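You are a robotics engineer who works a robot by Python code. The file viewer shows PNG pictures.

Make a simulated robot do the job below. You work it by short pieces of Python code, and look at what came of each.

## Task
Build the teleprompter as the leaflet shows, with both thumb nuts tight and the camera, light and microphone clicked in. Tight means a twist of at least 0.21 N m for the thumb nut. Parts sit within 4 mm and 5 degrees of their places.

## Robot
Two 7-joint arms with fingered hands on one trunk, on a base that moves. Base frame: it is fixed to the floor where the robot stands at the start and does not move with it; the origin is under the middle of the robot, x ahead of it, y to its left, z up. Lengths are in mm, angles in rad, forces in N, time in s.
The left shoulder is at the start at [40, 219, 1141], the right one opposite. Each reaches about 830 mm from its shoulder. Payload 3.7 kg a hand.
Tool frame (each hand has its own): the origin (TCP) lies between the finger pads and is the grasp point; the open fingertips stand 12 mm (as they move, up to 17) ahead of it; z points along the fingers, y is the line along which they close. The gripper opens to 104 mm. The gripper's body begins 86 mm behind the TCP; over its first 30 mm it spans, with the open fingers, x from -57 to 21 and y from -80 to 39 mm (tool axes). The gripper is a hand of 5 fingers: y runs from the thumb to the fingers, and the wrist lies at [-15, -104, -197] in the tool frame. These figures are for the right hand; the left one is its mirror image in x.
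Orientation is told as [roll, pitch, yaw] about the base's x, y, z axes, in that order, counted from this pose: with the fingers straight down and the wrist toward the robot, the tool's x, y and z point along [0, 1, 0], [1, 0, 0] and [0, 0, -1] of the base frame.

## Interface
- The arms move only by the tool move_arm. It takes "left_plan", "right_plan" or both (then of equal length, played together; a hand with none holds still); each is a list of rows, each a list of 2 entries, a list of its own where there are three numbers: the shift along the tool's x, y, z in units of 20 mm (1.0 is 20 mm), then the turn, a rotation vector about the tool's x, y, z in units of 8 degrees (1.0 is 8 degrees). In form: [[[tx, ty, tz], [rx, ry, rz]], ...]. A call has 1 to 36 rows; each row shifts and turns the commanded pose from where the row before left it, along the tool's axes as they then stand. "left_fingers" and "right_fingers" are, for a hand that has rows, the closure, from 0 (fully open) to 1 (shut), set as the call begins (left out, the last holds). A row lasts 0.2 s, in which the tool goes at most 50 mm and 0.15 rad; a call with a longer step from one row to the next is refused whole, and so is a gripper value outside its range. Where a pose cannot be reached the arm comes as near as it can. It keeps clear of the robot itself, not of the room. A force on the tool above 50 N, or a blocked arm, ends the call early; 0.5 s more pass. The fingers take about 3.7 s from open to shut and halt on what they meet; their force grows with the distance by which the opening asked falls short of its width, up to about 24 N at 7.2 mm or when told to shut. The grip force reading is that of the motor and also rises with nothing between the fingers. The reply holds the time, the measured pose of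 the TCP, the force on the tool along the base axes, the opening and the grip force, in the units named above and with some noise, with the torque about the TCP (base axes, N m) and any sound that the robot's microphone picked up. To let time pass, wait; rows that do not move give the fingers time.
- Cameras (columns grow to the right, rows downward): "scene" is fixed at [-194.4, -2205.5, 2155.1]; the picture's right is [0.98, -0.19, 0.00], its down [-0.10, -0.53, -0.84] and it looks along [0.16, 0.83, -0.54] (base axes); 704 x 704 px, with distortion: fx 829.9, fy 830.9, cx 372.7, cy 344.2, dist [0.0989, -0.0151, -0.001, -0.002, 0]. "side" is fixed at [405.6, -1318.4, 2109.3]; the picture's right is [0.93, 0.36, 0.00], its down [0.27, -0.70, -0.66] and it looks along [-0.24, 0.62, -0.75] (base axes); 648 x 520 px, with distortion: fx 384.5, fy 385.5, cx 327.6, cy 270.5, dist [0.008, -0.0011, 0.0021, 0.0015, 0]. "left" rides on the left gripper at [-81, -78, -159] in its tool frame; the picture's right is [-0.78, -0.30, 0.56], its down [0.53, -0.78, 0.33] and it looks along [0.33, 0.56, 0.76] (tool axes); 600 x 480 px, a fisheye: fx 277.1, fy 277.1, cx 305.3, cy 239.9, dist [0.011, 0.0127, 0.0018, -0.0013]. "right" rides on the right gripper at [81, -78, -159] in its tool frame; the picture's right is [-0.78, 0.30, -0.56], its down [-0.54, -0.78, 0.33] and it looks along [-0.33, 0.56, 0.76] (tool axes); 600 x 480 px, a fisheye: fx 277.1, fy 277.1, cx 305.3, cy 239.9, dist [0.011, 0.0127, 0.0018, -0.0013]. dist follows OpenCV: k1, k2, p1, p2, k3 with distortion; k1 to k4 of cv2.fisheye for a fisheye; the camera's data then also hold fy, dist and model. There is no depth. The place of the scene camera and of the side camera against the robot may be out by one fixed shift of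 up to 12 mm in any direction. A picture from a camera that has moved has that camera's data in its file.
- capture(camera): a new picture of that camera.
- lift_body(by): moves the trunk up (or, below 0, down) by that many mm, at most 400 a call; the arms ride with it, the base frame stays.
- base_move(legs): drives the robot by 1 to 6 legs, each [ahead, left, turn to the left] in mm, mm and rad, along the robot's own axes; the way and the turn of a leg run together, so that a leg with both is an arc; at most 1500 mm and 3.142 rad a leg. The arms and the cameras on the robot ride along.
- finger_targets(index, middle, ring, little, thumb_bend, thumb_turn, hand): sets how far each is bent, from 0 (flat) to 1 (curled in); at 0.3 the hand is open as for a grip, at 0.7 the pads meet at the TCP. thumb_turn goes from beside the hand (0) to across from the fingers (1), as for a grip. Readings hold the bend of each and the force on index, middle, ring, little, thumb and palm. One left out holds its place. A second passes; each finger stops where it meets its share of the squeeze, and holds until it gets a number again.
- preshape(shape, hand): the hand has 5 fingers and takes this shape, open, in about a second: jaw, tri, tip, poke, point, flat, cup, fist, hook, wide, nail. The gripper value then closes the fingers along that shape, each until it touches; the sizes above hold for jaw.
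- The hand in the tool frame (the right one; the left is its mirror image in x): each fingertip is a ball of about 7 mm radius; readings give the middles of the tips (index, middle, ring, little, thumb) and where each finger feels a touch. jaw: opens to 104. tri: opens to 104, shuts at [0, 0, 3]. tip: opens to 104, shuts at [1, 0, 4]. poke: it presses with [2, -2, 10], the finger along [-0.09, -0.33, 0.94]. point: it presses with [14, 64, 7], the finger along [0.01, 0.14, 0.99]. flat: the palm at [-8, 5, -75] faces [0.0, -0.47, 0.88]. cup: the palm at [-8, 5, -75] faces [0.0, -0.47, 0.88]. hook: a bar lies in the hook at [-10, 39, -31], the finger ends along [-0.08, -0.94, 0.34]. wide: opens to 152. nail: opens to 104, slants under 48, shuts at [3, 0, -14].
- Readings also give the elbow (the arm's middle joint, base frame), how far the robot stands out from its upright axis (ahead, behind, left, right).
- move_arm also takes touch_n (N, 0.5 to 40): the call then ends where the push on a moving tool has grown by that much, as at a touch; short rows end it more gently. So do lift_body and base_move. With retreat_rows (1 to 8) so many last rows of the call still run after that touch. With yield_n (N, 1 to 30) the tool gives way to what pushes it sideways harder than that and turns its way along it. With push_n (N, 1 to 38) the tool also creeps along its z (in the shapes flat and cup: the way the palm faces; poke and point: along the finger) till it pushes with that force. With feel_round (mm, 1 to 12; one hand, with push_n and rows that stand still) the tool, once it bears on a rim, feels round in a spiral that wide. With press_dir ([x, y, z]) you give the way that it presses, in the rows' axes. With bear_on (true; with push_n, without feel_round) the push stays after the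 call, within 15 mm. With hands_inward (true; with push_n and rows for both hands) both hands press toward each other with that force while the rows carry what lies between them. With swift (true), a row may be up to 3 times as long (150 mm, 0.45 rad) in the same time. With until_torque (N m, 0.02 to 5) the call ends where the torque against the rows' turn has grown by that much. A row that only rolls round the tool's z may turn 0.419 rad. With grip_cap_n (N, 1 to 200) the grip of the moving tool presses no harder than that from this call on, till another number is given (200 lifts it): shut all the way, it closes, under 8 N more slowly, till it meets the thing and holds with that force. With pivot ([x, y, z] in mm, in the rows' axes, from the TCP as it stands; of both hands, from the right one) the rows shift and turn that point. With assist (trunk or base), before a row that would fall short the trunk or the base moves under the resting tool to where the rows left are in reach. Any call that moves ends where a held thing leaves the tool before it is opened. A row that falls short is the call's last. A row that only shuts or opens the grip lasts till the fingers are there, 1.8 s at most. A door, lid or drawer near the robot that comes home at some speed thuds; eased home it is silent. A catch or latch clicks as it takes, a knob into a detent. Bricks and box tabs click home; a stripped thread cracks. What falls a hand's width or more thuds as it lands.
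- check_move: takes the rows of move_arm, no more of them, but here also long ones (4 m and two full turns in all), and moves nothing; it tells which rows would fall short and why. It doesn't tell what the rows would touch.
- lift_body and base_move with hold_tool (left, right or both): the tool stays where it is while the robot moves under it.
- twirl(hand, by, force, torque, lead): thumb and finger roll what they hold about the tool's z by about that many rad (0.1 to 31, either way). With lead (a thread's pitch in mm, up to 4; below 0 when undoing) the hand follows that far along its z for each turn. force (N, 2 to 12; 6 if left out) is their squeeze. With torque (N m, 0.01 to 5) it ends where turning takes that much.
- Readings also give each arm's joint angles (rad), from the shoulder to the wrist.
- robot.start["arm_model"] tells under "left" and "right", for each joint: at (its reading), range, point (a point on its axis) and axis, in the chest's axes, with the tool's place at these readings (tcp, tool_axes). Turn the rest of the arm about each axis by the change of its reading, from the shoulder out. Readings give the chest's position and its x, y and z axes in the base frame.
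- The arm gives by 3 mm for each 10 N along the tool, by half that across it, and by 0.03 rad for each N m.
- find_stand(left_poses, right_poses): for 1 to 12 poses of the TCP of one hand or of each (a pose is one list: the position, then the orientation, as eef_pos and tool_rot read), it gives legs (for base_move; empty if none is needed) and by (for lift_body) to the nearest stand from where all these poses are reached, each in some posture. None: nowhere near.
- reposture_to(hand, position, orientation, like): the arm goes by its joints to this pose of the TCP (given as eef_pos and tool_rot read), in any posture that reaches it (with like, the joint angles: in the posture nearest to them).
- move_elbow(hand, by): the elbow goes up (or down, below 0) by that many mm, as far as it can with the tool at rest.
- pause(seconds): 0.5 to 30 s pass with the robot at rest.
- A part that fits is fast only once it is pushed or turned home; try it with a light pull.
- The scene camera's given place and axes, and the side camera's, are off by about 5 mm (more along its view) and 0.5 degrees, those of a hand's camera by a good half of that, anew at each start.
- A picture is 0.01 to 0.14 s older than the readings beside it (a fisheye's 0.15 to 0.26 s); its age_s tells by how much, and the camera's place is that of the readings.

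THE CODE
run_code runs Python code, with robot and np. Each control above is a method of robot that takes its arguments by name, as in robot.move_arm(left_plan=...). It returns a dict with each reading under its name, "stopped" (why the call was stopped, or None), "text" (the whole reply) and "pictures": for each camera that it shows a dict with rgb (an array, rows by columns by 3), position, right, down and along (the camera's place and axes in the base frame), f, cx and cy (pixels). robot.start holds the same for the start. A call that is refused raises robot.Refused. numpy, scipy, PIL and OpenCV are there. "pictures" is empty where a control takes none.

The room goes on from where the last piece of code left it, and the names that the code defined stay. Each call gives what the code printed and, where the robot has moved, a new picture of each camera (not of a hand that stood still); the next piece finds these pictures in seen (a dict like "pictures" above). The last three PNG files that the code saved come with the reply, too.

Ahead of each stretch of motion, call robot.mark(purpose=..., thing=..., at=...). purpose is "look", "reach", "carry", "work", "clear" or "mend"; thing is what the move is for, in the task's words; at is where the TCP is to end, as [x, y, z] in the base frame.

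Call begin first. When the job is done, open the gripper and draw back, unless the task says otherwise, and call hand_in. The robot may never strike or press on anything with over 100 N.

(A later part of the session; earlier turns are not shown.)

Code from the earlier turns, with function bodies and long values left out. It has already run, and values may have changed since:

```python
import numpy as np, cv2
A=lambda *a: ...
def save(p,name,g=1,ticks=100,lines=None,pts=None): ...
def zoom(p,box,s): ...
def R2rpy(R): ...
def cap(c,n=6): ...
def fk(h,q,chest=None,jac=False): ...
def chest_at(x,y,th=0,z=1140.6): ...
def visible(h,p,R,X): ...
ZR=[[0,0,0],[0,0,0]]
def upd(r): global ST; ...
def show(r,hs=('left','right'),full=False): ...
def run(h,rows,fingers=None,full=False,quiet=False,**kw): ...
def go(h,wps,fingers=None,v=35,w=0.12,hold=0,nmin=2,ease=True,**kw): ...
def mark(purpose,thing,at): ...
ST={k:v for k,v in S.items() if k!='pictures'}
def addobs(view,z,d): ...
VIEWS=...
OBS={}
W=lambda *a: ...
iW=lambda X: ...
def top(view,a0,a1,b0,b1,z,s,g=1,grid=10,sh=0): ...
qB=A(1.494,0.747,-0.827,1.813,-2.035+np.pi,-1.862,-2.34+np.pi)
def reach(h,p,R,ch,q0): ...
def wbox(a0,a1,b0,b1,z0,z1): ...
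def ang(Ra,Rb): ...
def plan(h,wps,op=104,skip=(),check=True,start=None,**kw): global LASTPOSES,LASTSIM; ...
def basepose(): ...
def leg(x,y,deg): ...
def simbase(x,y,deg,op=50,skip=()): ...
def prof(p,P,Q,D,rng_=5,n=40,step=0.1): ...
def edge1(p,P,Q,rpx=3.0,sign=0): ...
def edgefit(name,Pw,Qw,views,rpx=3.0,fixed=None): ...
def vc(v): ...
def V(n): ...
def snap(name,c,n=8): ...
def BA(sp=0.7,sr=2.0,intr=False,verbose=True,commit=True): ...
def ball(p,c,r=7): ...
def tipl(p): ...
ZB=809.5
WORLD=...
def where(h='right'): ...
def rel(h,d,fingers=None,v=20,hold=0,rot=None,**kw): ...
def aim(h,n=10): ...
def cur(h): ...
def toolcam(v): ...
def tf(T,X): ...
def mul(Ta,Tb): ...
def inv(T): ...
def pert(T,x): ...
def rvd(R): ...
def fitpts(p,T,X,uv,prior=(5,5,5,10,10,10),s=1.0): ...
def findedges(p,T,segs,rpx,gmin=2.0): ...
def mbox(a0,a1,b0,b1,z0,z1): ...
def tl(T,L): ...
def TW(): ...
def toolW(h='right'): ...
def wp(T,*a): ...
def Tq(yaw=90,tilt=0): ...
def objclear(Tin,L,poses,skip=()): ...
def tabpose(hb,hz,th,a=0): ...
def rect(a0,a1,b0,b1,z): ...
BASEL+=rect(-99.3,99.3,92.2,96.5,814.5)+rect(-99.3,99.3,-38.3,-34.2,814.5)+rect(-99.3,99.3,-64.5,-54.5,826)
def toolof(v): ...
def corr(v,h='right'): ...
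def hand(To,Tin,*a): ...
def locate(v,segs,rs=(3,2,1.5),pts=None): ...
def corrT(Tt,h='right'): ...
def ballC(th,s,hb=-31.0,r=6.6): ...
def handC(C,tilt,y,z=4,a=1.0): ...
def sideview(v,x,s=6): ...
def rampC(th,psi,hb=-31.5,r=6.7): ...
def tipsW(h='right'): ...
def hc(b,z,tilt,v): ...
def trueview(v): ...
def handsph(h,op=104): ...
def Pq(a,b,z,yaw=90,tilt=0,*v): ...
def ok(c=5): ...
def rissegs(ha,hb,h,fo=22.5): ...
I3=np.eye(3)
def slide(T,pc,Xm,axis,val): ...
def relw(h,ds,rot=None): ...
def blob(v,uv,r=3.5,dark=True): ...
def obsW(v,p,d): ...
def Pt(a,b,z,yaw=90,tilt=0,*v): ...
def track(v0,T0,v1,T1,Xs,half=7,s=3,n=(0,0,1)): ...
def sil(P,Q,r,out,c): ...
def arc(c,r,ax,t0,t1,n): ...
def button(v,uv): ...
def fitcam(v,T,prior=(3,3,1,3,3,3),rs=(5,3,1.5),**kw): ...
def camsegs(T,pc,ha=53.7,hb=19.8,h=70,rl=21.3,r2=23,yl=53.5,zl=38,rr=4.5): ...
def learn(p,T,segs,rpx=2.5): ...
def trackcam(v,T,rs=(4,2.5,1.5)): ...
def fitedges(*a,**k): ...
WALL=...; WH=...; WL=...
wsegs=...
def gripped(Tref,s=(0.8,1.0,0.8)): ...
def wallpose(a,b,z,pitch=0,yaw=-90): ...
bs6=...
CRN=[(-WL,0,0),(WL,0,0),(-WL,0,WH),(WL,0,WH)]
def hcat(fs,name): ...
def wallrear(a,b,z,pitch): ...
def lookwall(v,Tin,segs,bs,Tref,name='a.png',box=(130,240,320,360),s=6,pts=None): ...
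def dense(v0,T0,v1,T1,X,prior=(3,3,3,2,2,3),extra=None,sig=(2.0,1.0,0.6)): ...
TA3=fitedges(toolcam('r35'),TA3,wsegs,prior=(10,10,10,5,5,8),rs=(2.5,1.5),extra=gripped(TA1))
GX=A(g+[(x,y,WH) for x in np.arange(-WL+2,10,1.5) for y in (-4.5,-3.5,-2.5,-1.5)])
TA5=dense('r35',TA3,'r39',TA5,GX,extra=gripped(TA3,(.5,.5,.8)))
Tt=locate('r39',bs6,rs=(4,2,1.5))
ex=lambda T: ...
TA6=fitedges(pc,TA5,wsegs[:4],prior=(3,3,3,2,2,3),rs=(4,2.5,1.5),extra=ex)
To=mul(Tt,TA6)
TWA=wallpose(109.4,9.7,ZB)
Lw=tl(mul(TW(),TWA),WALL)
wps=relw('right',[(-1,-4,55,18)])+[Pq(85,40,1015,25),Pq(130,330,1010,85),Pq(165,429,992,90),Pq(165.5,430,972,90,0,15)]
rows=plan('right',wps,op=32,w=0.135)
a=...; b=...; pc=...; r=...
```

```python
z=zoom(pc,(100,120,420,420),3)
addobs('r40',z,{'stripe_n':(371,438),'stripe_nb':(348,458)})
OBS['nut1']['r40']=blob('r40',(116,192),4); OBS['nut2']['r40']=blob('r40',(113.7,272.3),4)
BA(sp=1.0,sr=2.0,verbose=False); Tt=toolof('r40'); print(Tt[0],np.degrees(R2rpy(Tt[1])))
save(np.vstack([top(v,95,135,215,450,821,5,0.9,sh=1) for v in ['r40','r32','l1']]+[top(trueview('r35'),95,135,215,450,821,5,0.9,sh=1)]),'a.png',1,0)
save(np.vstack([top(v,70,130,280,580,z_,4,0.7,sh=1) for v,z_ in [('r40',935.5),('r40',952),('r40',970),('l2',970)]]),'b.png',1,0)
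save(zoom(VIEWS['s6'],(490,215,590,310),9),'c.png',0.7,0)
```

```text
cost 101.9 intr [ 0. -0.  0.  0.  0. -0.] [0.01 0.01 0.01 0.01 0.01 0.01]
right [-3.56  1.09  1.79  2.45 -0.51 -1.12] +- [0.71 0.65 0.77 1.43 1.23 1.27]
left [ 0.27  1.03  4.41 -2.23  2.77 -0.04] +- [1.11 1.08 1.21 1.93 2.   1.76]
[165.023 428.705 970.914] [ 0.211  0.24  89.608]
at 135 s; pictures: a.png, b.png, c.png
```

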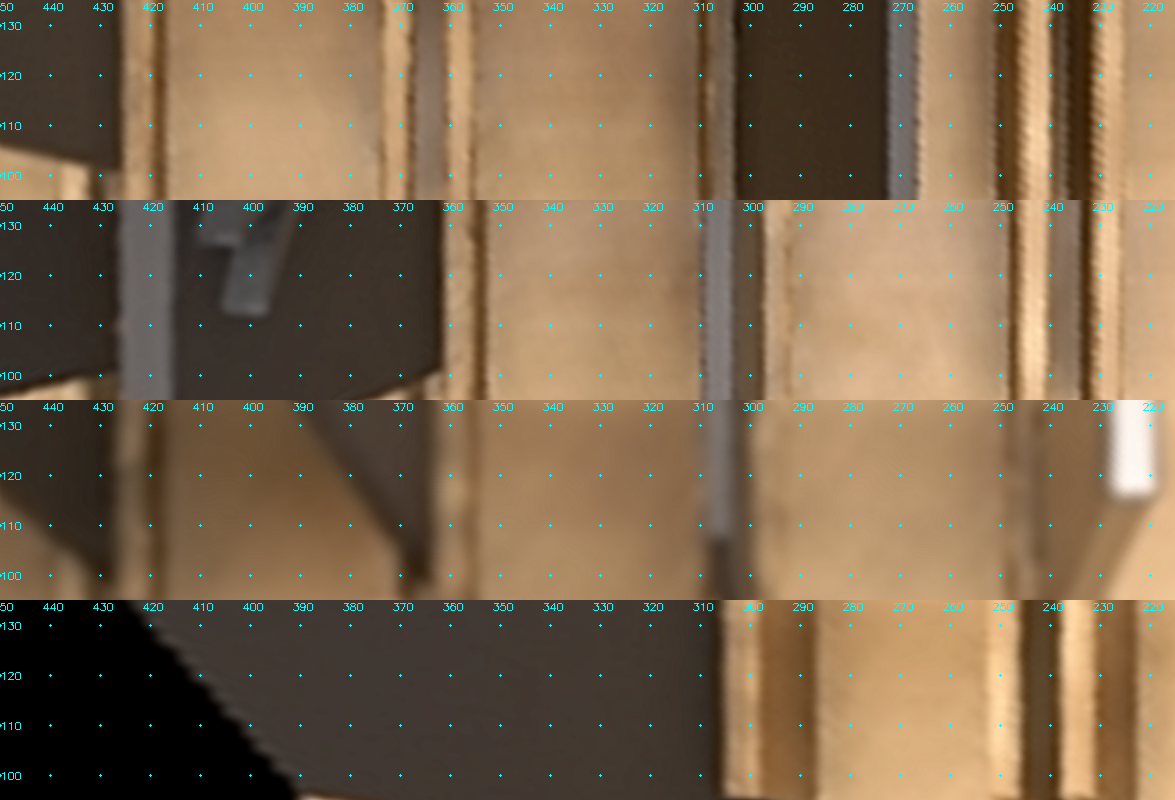

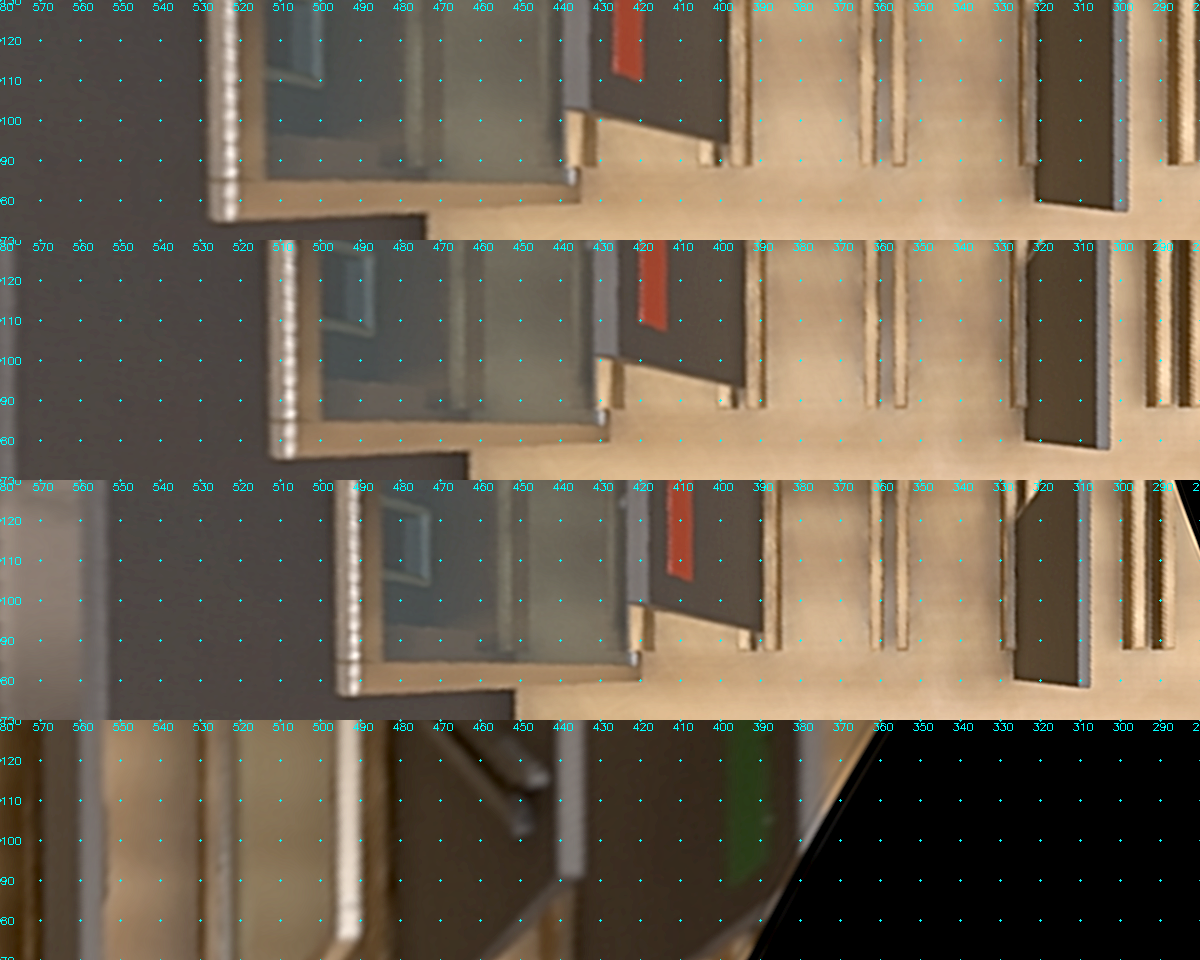

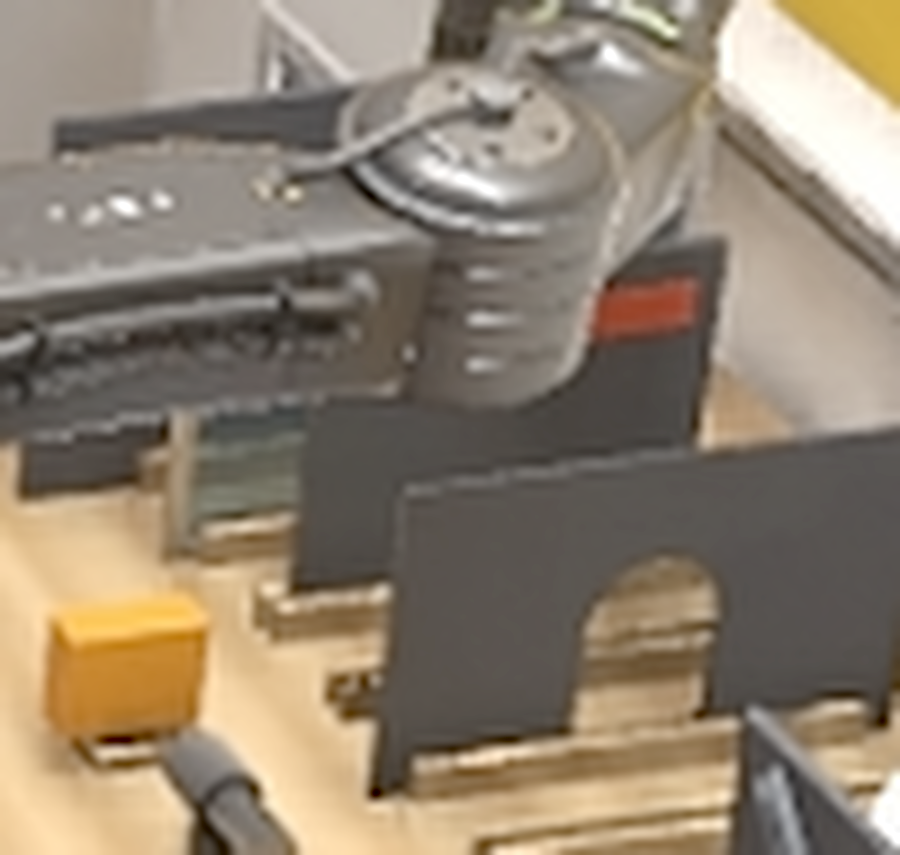

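```python
CO=corrT(Tt); CO=(CO[0],I3); TB0=(A(182,428.9,807.3),I3)
WORLD['gl']=wbox(76.5,288,490.3,496,807,970); WORLD['wallF']=wbox(95,112.4,-71.5,91,ZB,954.2)
r=go('right',[Pt(166,430.1,938,90)],0.81,v=9); print(where())
r=run('right',[ZR]*3,1.0,full=True)
snap('r41','right'); pc=toolcam('r41'); Tt=toolW(); Tt=(Tt[0]-CO[0],Tt[1]); TB1=mul(inv(Tt),TB0)
bsegs=[((-WL,-3,20),(-WL,-3,WH-4)),((-WL+2,-3,WH),(-30,-3,WH)),((-WL+2,3,WH),(-35,3,WH)),((-WL,-1.5,WH),(-WL,1.5,WH))]
TB1=fitedges(pc,TB1,bsegs,prior=(1,1,0.7,.3,.3,.5),rs=(3,1.5))
if r['right_grip_force']>15:
    mark('carry','near side wall',W(165,428,968))
    r=rel('right',(-1,-1,30),v=12,hold=2,full=True); print(where()); snap('r42','right'); pc=toolcam('r42')
    save(zoom(pc,(150,190,420,390),4),'a.png',0.6,100,lines=tl(TB1,WALL))
for base in [(230,-20,0),(200,-40,0),(200,-100,0),(170,-20,10),(180,-60,-5)]:
    ch=chest_at(base[0],base[1],np.radians(base[2]))
    print(base,[ (lambda x:(round(float(x[0]),2),x[1].round(1).tolist()))(reach('right',*Pq(*k),ch,qB)) for k in [(-109,25,940,6),(-100,30,1000,6),(85,60,945,0)]])
    p,R,_=fk('left',A(ST['left_joint angles']),ch); print('   left',iW(p).round(),visible('left',p,R,A([W(-109,90,824),W(-109,-70,824),W(-109,90,954),W(109,90,954)])))
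```

```text
t 136.1 stopped: None
  right pos [880.8 167.7 938.4] rot [ 0.004 -0.004  1.633] F [ 0.2 -0.3 -0.3] T [ 0.03  0.01 -0.02] open 19.4 grip 0.0 ff [0.  0.  0.  0.  0.1 0. ]
     q [ 1.511  0.384 -1.424  0.909  1.885 -1.14  -0.766] margin 0.79 chest [ 273.6  -16.2 1136.1]
  > right joints allow a turn about the tool's z of: [2.618, -0.349]
(array([167.4, 431.9, 938.5]), array([ 0.17, -0.23, 90.08]))
t 137.6 stopped: None
  right pos [880.6 167.5 938.1] rot [-0.001 -0.001  1.644] F [ 0.4  0.2 -0.2] T [ 0.   -0.05  0.19] open 0.8 grip 23.6 ff [10.2  5.3  4.2  2.1 22.1  0. ]
     q [ 1.511  0.382 -1.422  0.904  1.887 -1.145 -0.778] margin 0.78 chest [ 273.5  -16.2 1136.1]
     tips [[4.3, 5.4, 4.8], [-10.7, 6.5, 3.1], [-28.1, 6.0, 0.9], [-42.9, 5.0, -12.0], [-0.3, -9.9, 1.7]] bend [0.7  0.7  0.7  0.71 0.68 1.  ]
  > left_mean force: [-0.19, 0.25, 0.15]
  > right_mean force: [0.08, -0.26, -0.1]
  > right_touch: [[5.5, 1.0, 4.0], [-11.5, 1.3, 2.7], [-28.0, 0.4, 1.8], [-42.3, 0.8, -11.6], [0.3, -5.3, 3.7]]
  > right joints allow a turn about the tool's z of: [2.618, -0.349]
edgefit dx [-2.26 -0.14 -0.5   0.03  0.04  0.08] sd [0.36 0.68 0.76 0.25 0.18 0.29] n 30 rms 0.42 per seg [0.1, 0.3, -0.3, -1.8]
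t 139.1 stopped: None
  right pos [880.4 165.6 966.2] rot [ 0.003 -0.002  1.637] F [ 0.2 -0.6 -1.7] T [-0.03  0.02 -0.02] open 0.7 grip 24.5 ff [15.   4.6  1.5  0.1 20.8  0. ]
     q [ 1.553  0.393 -1.403  0.92   1.885 -1.189 -0.742] margin 0.79 chest [ 273.8  -16.1 1136.1]
     tips [[2.7, 8.9, 3.1], [-11.1, 4.6, 3.1], [-27.8, 1.5, -1.5], [-42.0, 4.5, -12.3], [1.2, -6.9, 1.6]] bend [0.68 0.71 0.72 0.72 0.69 1.  ]
  > left_mean force: [0.31, 0.05, -0.2]
  > right_mean force: [0.2, 0.25, -1.4]
  > right_touch: [[4.4, 6.1, 4.1], [-10.2, 0.6, 3.3], [-25.2, -3.8, -1.6], -, [0.1, -1.8, 2.6]]
  > right joints allow a turn about the tool's z of: [2.618, -0.349]
(array([166.1, 430.5, 968.1]), array([ 0.15, -0.12, 90.29]))
(230, -20, 0) [(0.13, [1.0, 1.2, -0.9, 2.4, 1.0, -1.4, 0.9]), (0.18, [1.2, 1.2, -0.9, 2.3, 1.2, -1.5, 0.9]), (0.64, [1.2, 0.7, -1.1, 1.6, 0.9, -1.4, 0.8])]
   left [  62.  473. 1148.] [False False False  True]
(200, -40, 0) [(0.23, [1.0, 1.1, -1.0, 2.3, 1.0, -1.4, 0.9]), (0.28, [1.3, 1.1, -1.0, 2.2, 1.1, -1.5, 0.9]), (0.66, [1.3, 0.6, -1.1, 1.5, 0.9, -1.3, 0.7])]
   left [  31.  455. 1148.] [False False False  True]
(200, -100, 0) [(0.23, [1.2, 0.9, -1.2, 2.3, 0.9, -1.5, 1.1]), (0.29, [1.4, 0.9, -1.2, 2.2, 1.1, -1.6, 1.1]), (0.63, [1.3, 0.5, -1.2, 1.4, 0.8, -1.4, 0.8])]
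   left [  27.  395. 1148.] [False False False  True]
(170, -20, 10) [(0.22, [0.8, 1.4, -0.8, 2.3, 1.0, -1.3, 0.9]), (0.27, [1.1, 1.3, -0.8, 2.2, 1.2, -1.4, 0.8]), (0.68, [1.2, 0.8, -1.0, 1.5, 0.9, -1.3, 0.7])]
   left [ -39.  570. 1148.] [False False False False]
(180, -60, -5) [(0.37, [1.2, 0.9, -1.1, 2.1, 0.9, -1.4, 0.9]), (0.43, [1.4, 0.8, -1.1, 2.1, 1.1, -1.5, 0.9]), (0.71, [1.3, 0.4, -1.1, 1.2, 0.9, -1.3, 0.7])]
   left [  24.  387. 1148.] [ True False False  True]
at 139 s; pictures: scene, right, side, a.png
```

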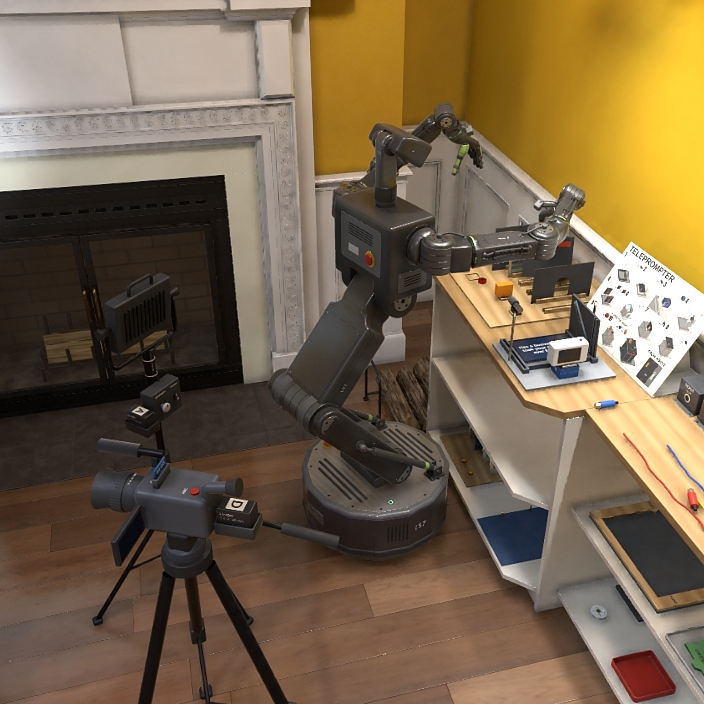

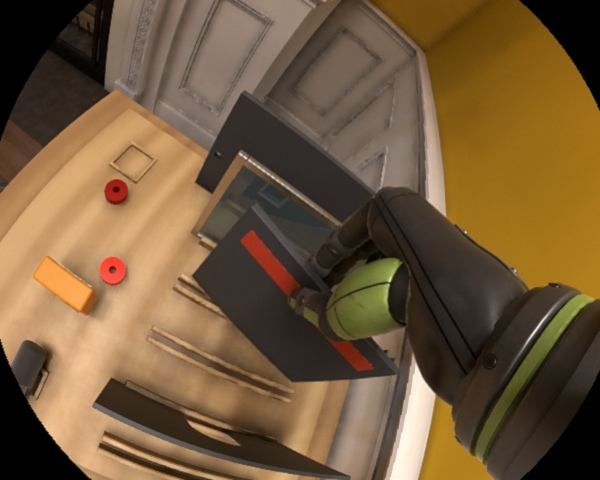

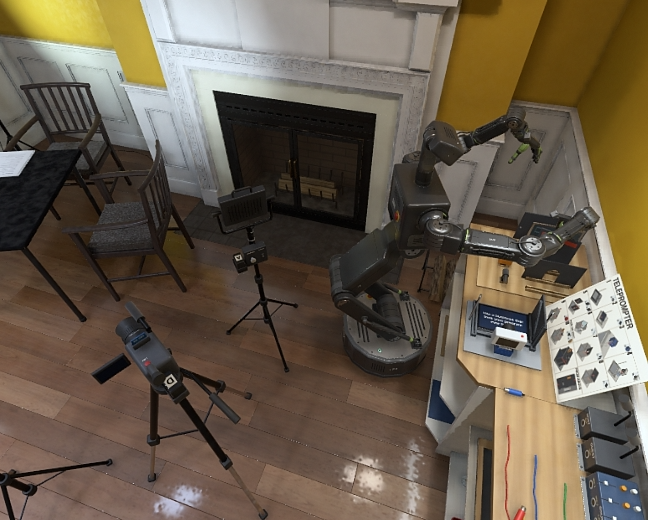

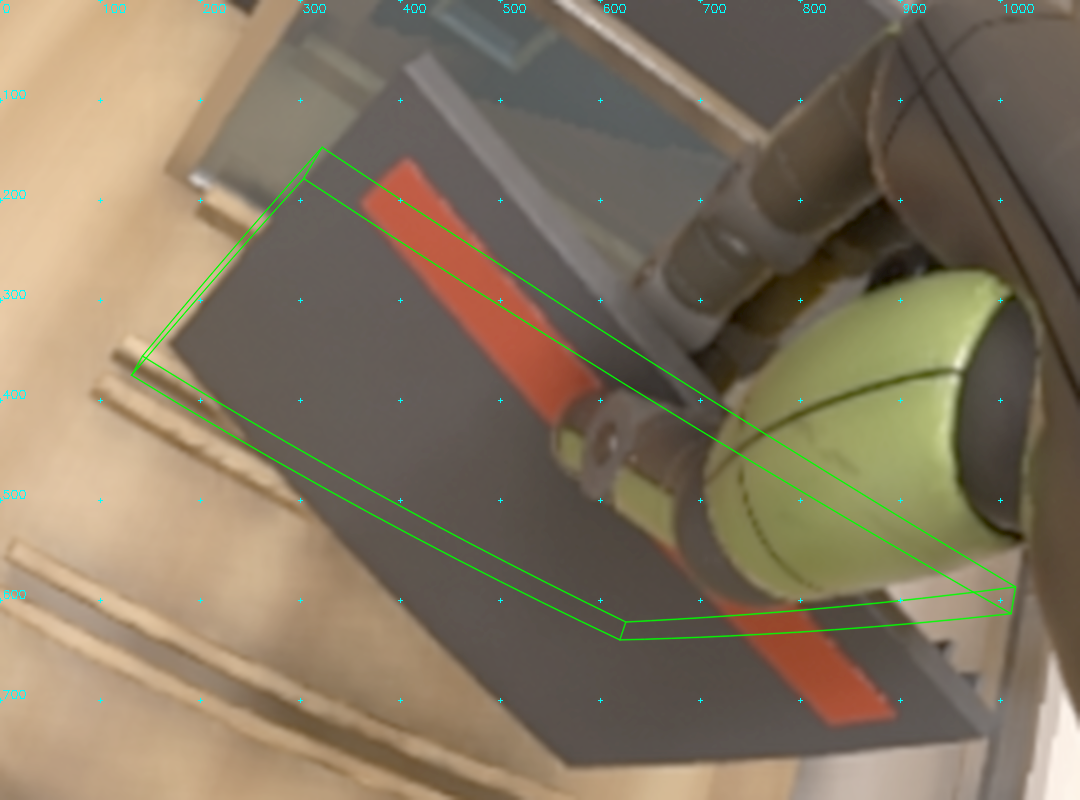

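```python
z=zoom(pc,(150,190,420,390),4)
TB2=fitpts(z,TB1,[(-WL,-3,WH),(-WL,3,WH),(-WL,-3,0),(WL,-3,0),(WL,-3,WH)],[(402,70),(428,52),(170,343),(568,768),(985,737)],prior=(10,10,2,5,5,20))
bsegs=[((-WL,-3,4),(-WL,-3,WH-4)),((-WL+2,-3,WH),(-25,-3,WH)),((-WL+2,3,WH),(-50,3,WH)),((-WL+3,-3,0),(WL-3,-3,0)),((WL,-3,4),(WL,-3,WH-3)),((WL-30,-3,WH),(WL-3,-3,WH))]
TB2=fitedges(pc,TB2,bsegs,prior=(10,10,10,5,5,8),rs=(3,1.5),extra=gripped(TB1,(2,3,1.0)))
To=mul(toolW(),TB2); print(tf(To,CRN),rvd(To[1])); print(tf(inv(TB2),A(ST['right_fingertips'])))
save(z,'a.png',0.6,0,lines=tl(TB2,WALL))
WORLD.pop('sB'); CO=(np.zeros(3),I3)
wps=[hand(wallpose(160,415,880,0,-20),TB2),hand(wallpose(70,395,950,0,-45),TB2),hand(wallpose(-20,330,955,0,-62),TB2)]
rows=plan('right',wps,op=6,v=30,w=0.12); m=objclear(TB2,WALL,LASTPOSES)
# where the base move would take the hand
b0=basepose(); Bn=(190,-60,-3)
def ride(T,b0,b1):
    M=mul(chest_at(b1[0],b1[1],np.radians(b1[2])),inv(chest_at(*b0))); return mul(M,T)
Tend=mul(mul(inv(TW()),ride(LASTPOSES[-1],b0,Bn)),TB2); print(Tend[0],rvd(Tend[1]))
```

```text
dx [  1.1  -15.03   0.97  -5.7   -1.05 -20.22] res [ 1.6 -1.7 -1.2  0.8 -0.3  1.6  0.5 -1.4 -0.7  0.9]
edgefit dx [-0.67 -1.02  0.71 -0.17  0.07 -0.01] sd [0.19 0.18 0.34 0.08 0.14 0.14] n 67 rms 0.13 per seg [0.0, -0.1, 0.2, 0.0, -0.0, 0.0]
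[[103.385 441.563 835.945]
 [255.459 384.801 840.978]
 [104.049 456.107 979.911]
 [256.123 399.345 984.943]] [ -5.754  -0.774 -20.536]
[[-20.274   6.638 128.524]
 [ -5.854   7.552 128.117]
 [ 11.008  10.169 132.417]
 [ 23.585  16.966 143.503]
 [-13.223  -7.66  128.399]]
right rows 11 clear (34.3, 'gl', 13, 0) ikerr 0.0 margin 0.3 q [ 1.85  0.87 -1.36  2.22  1.38 -1.33  0.94]
check: every row is in reach
object clear {'table': (39.5, 0), 'mat': (35.7, 0), 'gl': (35.0, 0), 'back': (16.2, 7)}
[-132.736   84.643  955.   ] [  0.      0.    -89.879]
at 139 s; pictures: scene, side, a.png
```

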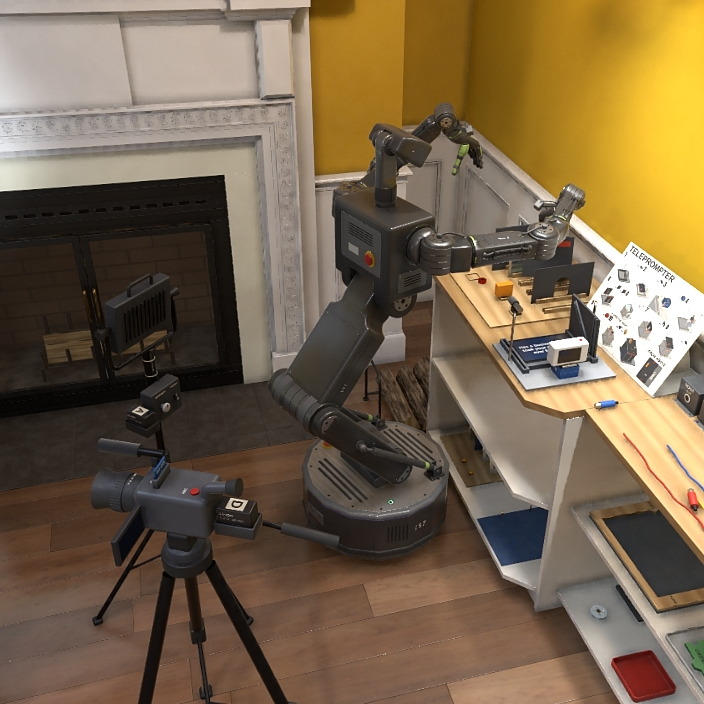

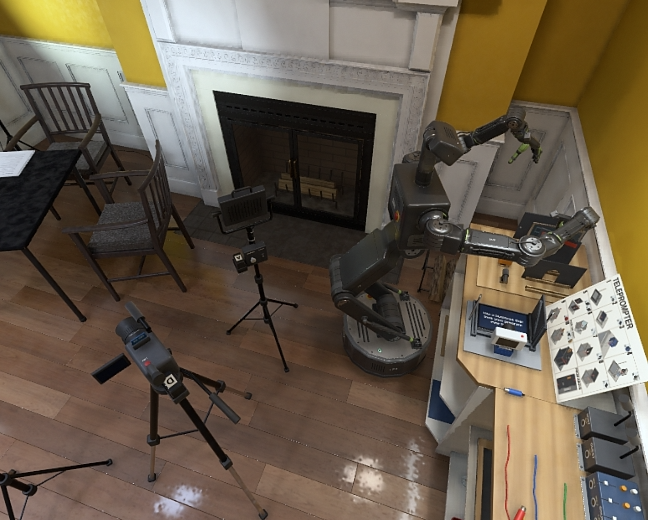

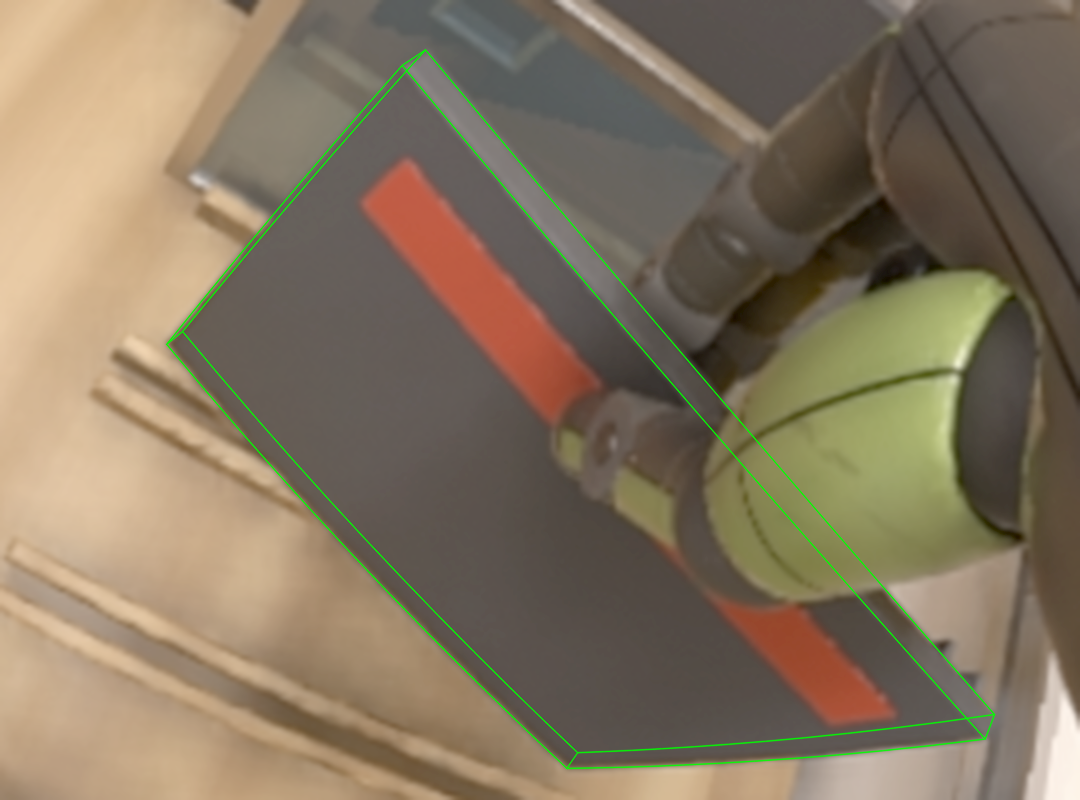

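```python
import inspect
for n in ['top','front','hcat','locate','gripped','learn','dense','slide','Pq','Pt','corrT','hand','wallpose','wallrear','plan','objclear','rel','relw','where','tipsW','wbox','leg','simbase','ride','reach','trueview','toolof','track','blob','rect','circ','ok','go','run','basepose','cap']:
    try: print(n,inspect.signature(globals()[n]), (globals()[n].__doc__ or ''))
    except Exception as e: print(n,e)
print(list(WORLD))
where(); print(basepose()); print(TB2, TB1); print(len(bsegs)); print(TWA)
print([ (A(s[0]).round(1).tolist(),A(s[1]).round(1).tolist())+tuple(s[2:]) for s in bsegs])
for c in ['scene','side','right']:
    p=cap(c,4); save(p,c+'.png',0.8,ticks=0)
```

```text
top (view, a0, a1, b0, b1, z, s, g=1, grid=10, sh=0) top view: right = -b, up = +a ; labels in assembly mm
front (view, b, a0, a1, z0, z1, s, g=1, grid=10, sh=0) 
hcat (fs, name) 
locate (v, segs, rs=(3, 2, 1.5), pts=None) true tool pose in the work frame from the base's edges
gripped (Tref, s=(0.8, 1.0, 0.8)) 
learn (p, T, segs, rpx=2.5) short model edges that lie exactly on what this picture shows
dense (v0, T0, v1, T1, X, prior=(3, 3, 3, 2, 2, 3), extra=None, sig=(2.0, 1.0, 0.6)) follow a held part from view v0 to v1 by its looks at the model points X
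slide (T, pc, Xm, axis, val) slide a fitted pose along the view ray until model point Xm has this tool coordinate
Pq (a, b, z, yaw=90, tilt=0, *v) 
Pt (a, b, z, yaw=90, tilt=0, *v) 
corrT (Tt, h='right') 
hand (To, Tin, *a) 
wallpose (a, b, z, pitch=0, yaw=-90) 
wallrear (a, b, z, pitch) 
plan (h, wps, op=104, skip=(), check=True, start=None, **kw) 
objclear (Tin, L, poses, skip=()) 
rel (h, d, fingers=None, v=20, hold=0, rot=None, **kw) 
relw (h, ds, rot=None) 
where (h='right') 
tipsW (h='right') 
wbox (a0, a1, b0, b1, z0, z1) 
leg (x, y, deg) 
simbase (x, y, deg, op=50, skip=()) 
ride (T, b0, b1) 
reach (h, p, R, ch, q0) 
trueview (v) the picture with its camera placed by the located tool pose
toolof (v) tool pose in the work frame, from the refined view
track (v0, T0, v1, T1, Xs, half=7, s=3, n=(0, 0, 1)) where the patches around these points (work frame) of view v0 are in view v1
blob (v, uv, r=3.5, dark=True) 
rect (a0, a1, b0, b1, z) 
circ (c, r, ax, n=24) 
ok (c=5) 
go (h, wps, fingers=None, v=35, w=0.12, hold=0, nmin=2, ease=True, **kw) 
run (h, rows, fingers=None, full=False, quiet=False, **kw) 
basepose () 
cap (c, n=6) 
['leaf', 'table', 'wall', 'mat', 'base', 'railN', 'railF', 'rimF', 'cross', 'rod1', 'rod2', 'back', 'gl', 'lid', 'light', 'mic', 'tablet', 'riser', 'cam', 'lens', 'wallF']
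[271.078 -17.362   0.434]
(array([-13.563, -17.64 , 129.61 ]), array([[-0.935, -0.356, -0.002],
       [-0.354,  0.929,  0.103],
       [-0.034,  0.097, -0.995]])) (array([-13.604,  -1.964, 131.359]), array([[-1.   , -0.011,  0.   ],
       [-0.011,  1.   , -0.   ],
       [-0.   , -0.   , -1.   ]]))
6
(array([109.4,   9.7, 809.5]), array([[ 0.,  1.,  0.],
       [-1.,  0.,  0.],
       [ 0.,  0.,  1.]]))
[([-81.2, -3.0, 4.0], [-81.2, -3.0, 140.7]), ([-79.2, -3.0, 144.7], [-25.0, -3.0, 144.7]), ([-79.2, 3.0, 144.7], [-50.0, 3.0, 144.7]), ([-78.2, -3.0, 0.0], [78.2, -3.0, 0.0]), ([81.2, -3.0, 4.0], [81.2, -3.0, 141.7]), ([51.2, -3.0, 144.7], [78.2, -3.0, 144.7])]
at 139 s; pictures: scene.png, side.png, right.png
```

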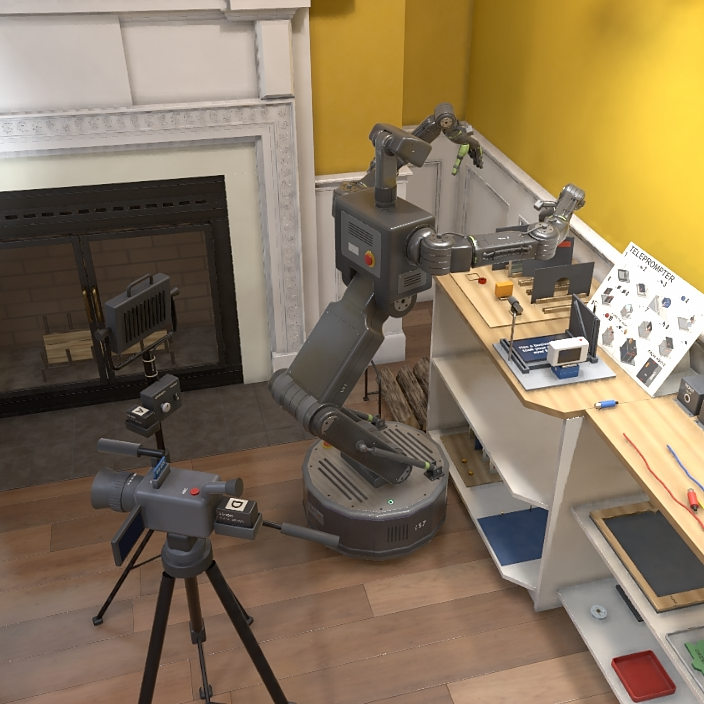

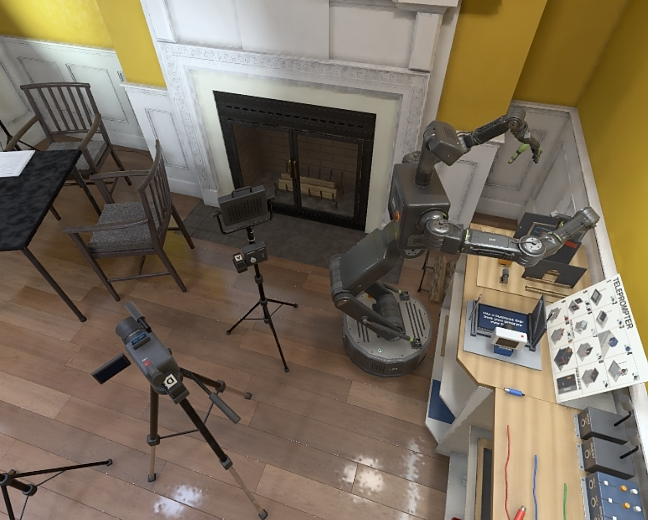

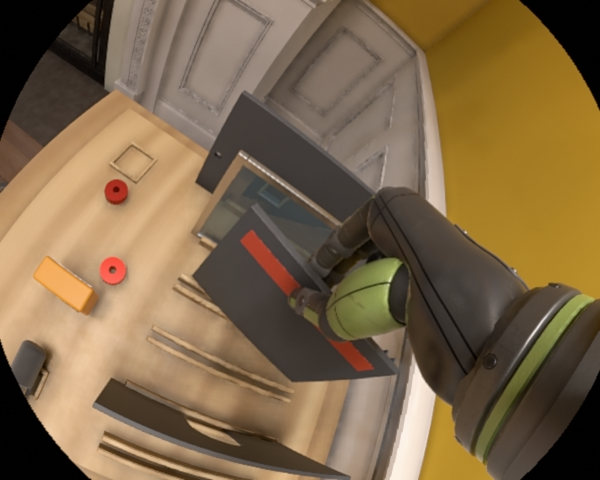

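```python
print(where()); print('tcp in wall',inv(TB2)[0])
TWB=wallpose(-109.4,9.7,809.5,0,-90); print(TWB)
Th=mul(TWB,inv(TB2)); print('tool final',Th[0],rvd(Th[1]@Tq(0).T))
tips=A(ST['right_fingertips']); print('tips tool',tips); print('tips work',tf(Th,tips)); print('tips wall',tf(inv(TB2),tips))
Sx=handsph('right',5); X=tf(Th,Sx[:,:3]); d=np.hypot(X[:,0]+127.4,X[:,1]); dz=np.maximum(X[:,2]-972.7,0); dd=np.hypot(np.maximum(d-3.5,0),dz)-Sx[:,3]
i=np.argsort(dd)[:6]; print(np.c_[i,X[i],dd[i]].round(1))
print({k:v for k,v in ST.items() if 'right' in k})
Bn=(190,-60,-3)
for e in [(-20,330,955,0,-62),(10,330,960,0,-62),(20,320,960,0,-62)]:
    T=ride(wallpose(*e),basepose(),Bn); print(e,T[0].round(1),rvd(T[1]).round(1))
```

```text
(array([166.1, 430.5, 968.1]), array([ 0.15, -0.12, 90.29]))
tcp in wall [-14.491  -0.974 130.701]
(array([-109.4,    9.7,  809.5]), array([[ 0.,  1.,  0.],
       [-1.,  0.,  0.],
       [ 0.,  0.,  1.]]))
tool final [-110.374   24.191  940.201] [ 0.93  -5.85  20.838]
tips tool [[  2.7   8.9   3.1]
 [-11.1   4.6   3.1]
 [-27.8   1.5  -1.5]
 [-42.    4.5 -12.3]
 [  1.2  -6.9   1.6]]
tips work [[-102.762   29.974  938.024]
 [-101.848   15.554  937.617]
 [ -99.231   -1.308  941.917]
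 [ -92.434  -13.885  953.003]
 [-117.06    22.923  937.899]]
tips wall [[-20.274   6.638 128.524]
 [ -5.854   7.552 128.117]
 [ 11.008  10.169 132.417]
 [ 23.585  16.966 143.503]
 [-13.223  -7.66  128.399]]
[[  43.  -134.9   14.9  960.4    3.1]
 [  44.  -139.9   13.   968.5    3.5]
 [  42.  -129.9   16.8  952.3    4.4]
 [  45.  -145.    11.1  976.6    5.7]
 [  46.  -145.    11.1  976.6    5.7]
 [  41.  -124.9   18.7  944.2    7.2]]
{'right_eef_pos': [880.4, 165.6, 966.2], 'right_tool_rot': [0.003, -0.002, 1.637], 'right_contact_force': [0.2, -0.6, -1.7], 'right_ft_torque': [-0.03, 0.02, -0.02], 'right_opening': 0.7, 'right_grip_force': 24.5, 'right_shape': 'jaw', 'right_bend': [0.68, 0.71, 0.72, 0.72, 0.69, 1.0], 'right_finger forces': [15.0, 4.6, 1.5, 0.1, 20.8, 0.0], 'right_fingertips': [[2.7, 8.9, 3.1], [-11.1, 4.6, 3.1], [-27.8, 1.5, -1.5], [-42.0, 4.5, -12.3], [1.2, -6.9, 1.6]], 'right_joint angles': [1.553, 0.393, -1.403, 0.92, 1.885, -1.189, -0.742], 'right_elbow': [714.6, -167.7, 1131.5], "right joints allow a turn about the tool's z of": [2.618, -0.349], 'right_mean force': [0.2, 0.25, -1.4], 'right_touch': [[4.4, 6.1, 4.1], [-10.2, 0.6, 3.3], [-25.2, -3.8, -1.6], None, [0.1, -1.8, 2.6]], 'stopped in row 9 (right hand)': "the force on the tool changed by as much as was asked; the commanded pose now lies on the row's line, as far along as the tool got", 'stopped in row 10 (right hand)': "the force on the tool changed by as much as was asked; the commanded pose now lies on the row's line, as far along as the tool got", 'stopped in row 7 (right hand)': "the force on the tool changed by as much as was asked; the commanded pose now lies on the row's line, as far along as the tool got", 'stopped in row 4 (right hand)': "the force on the tool changed by as much as was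 asked; the commanded pose now lies on the row's line, as far along as the tool got"}
(-20, 330, 955, 0, -62) [ 95.1 383.2 955. ] [  0.    0.  -89.9]
(10, 330, 960, 0, -62) [121.7 369.1 960. ] [  0.    0.  -89.9]
(20, 320, 960, 0, -62) [125.8 355.6 960. ] [  0.    0.  -89.9]
at 139 s; pictures: none, as the robot has not moved
```

```python
def rideW(T,b0,b1): return mul(inv(TW()),ride(mul(TW(),T),b0,b1))
for e in [(-20,330,955,0,-62),(0,360,955,0,-62),(-3,365,945,0,-62)]:
    T=rideW(wallpose(*e),basepose(),Bn); print(e,T[0].round(1),rvd(T[1]).round(1))
wps=[hand(wallpose(160,415,880,0,-20),TB2),hand(wallpose(75,400,950,0,-42),TB2),hand(wallpose(-3,365,950,0,-62),TB2)]
rows=plan('right',wps,op=10)
print(objclear(TB2,WALL,LASTPOSES))
print(leg(*Bn))
T=rideW(mul(wallpose(-3,365,950,0,-62),inv(TB2)),basepose(),Bn); print(T[0])
ch=chest_at(Bn[0],Bn[1],np.radians(Bn[2]))
for Tw in [wallpose(-109.4,9.7,840),TWB]:
    p,R=hand(Tw,TB2); print(reach('right',p,R,ch,qB))
```

```text
(-20, 330, 955, 0, -62) [-132.7   84.6  955. ] [  0.    0.  -89.9]
(0, 360, 955, 0, -62) [-101.   101.8  955. ] [  0.    0.  -89.9]
(-3, 365, 945, 0, -62) [-101.3  107.6  945. ] [  0.    0.  -89.9]
right rows 10 clear (33.3, 'gl', 13, 0) ikerr 0.0 margin 0.4 q [ 1.83  0.76 -1.4   2.11  1.32 -1.31  0.94]
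check: every row is in reach
object clear {'mat': (36.3, 0), 'gl': (35.2, 0), 'back': (16.9, 7)}
16.9
[-88.56762429516124, -26.739819168148514, -0.48657658828448364]
[-102.348  122.121 1080.701]
(np.float64(0.28742116735293344), array([ 1.055,  1.027, -0.907,  2.226,  1.061, -1.276,  0.615]))
(np.float64(0.28750975060463846), array([ 0.964,  1.03 , -0.918,  2.226,  0.979, -1.218,  0.613]))
at 139 s; pictures: scene, side
```

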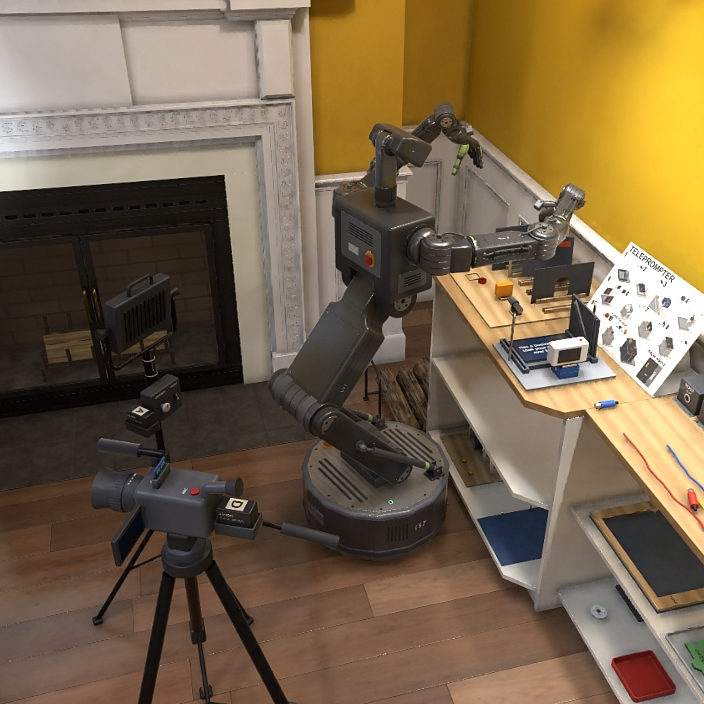

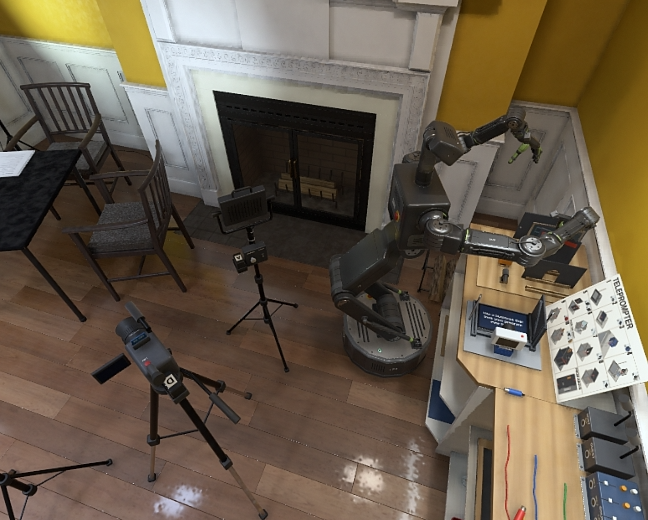

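```python
mark('carry','side wall',hand(TWB,TB2)[0])
r=run('right',rows)
snap('r43','right')
print(simbase(*Bn,op=10))
if not r['stopped']:
    r=upd(robot.base_move(legs=[leg(*Bn)])); show(r,('right',))
print(where(),basepose())
snap('r44','right')
pc=toolcam('r44'); save(zoom(pc,(0,0,600,480),2),'a.png',0.7,lines=tl(TB2,WALL)+tl(inv(toolW()),BASEL))
```

```text
t 142.2 stopped: None
  right pos [ 708.6  100.9 1079.8] rot [-0.006 -0.106  0.915] F [ 0.1  0.5 -0.8] T [ 0.05 -0.02  0.  ] open 0.7 grip 23.8 ff [14.6  4.8  3.1  0.  22.6  0. ]
     q [ 1.944  0.775 -1.529  2.114  1.354 -1.223  0.958] margin 0.4 chest [ 273.4  -17.8 1135.7]
  > right_touch: [[5.0, 4.7, 4.0], [-9.8, 1.2, 3.4], [-25.4, -2.6, -1.2], -, [-1.1, -2.8, 3.0]]
  > right joints allow a turn about the tool's z of: [2.793, -3.491]
left (162.8, 'lid', 0) [ 746.  132. 1144.] elbow [ 518.  314. 1129.]
right (144.1, 'rod1', 20) [ 631. -160. 1083.] elbow [ 431. -500. 1225.]
None
t 144.1 stopped: None
  right pos [ 633.8 -154.7 1079.8] rot [-0.005 -0.103  0.438] F [ 0.4  0.6 -1.7] T [-0.01  0.01  0.01] open 0.6 grip 23.8 ff [14.6  4.9  3.4  0.  22.9  0.1]
     q [ 1.943  0.773 -1.531  2.11   1.354 -1.222  0.956] margin 0.4 chest [ 191.7  -59.2 1135.5]
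  > right_touch: [[3.4, 4.8, 4.1], [-10.3, 0.4, 3.0], [-26.9, -3.5, -2.1], -, [-1.8, -3.3, 2.8]]
(array([-100.7,  125.7, 1080.2]), array([-0.24, -5.89, 21.63])) [188.703 -59.074  -0.042]
at 144 s; pictures: scene, right, left, side, a.png
```

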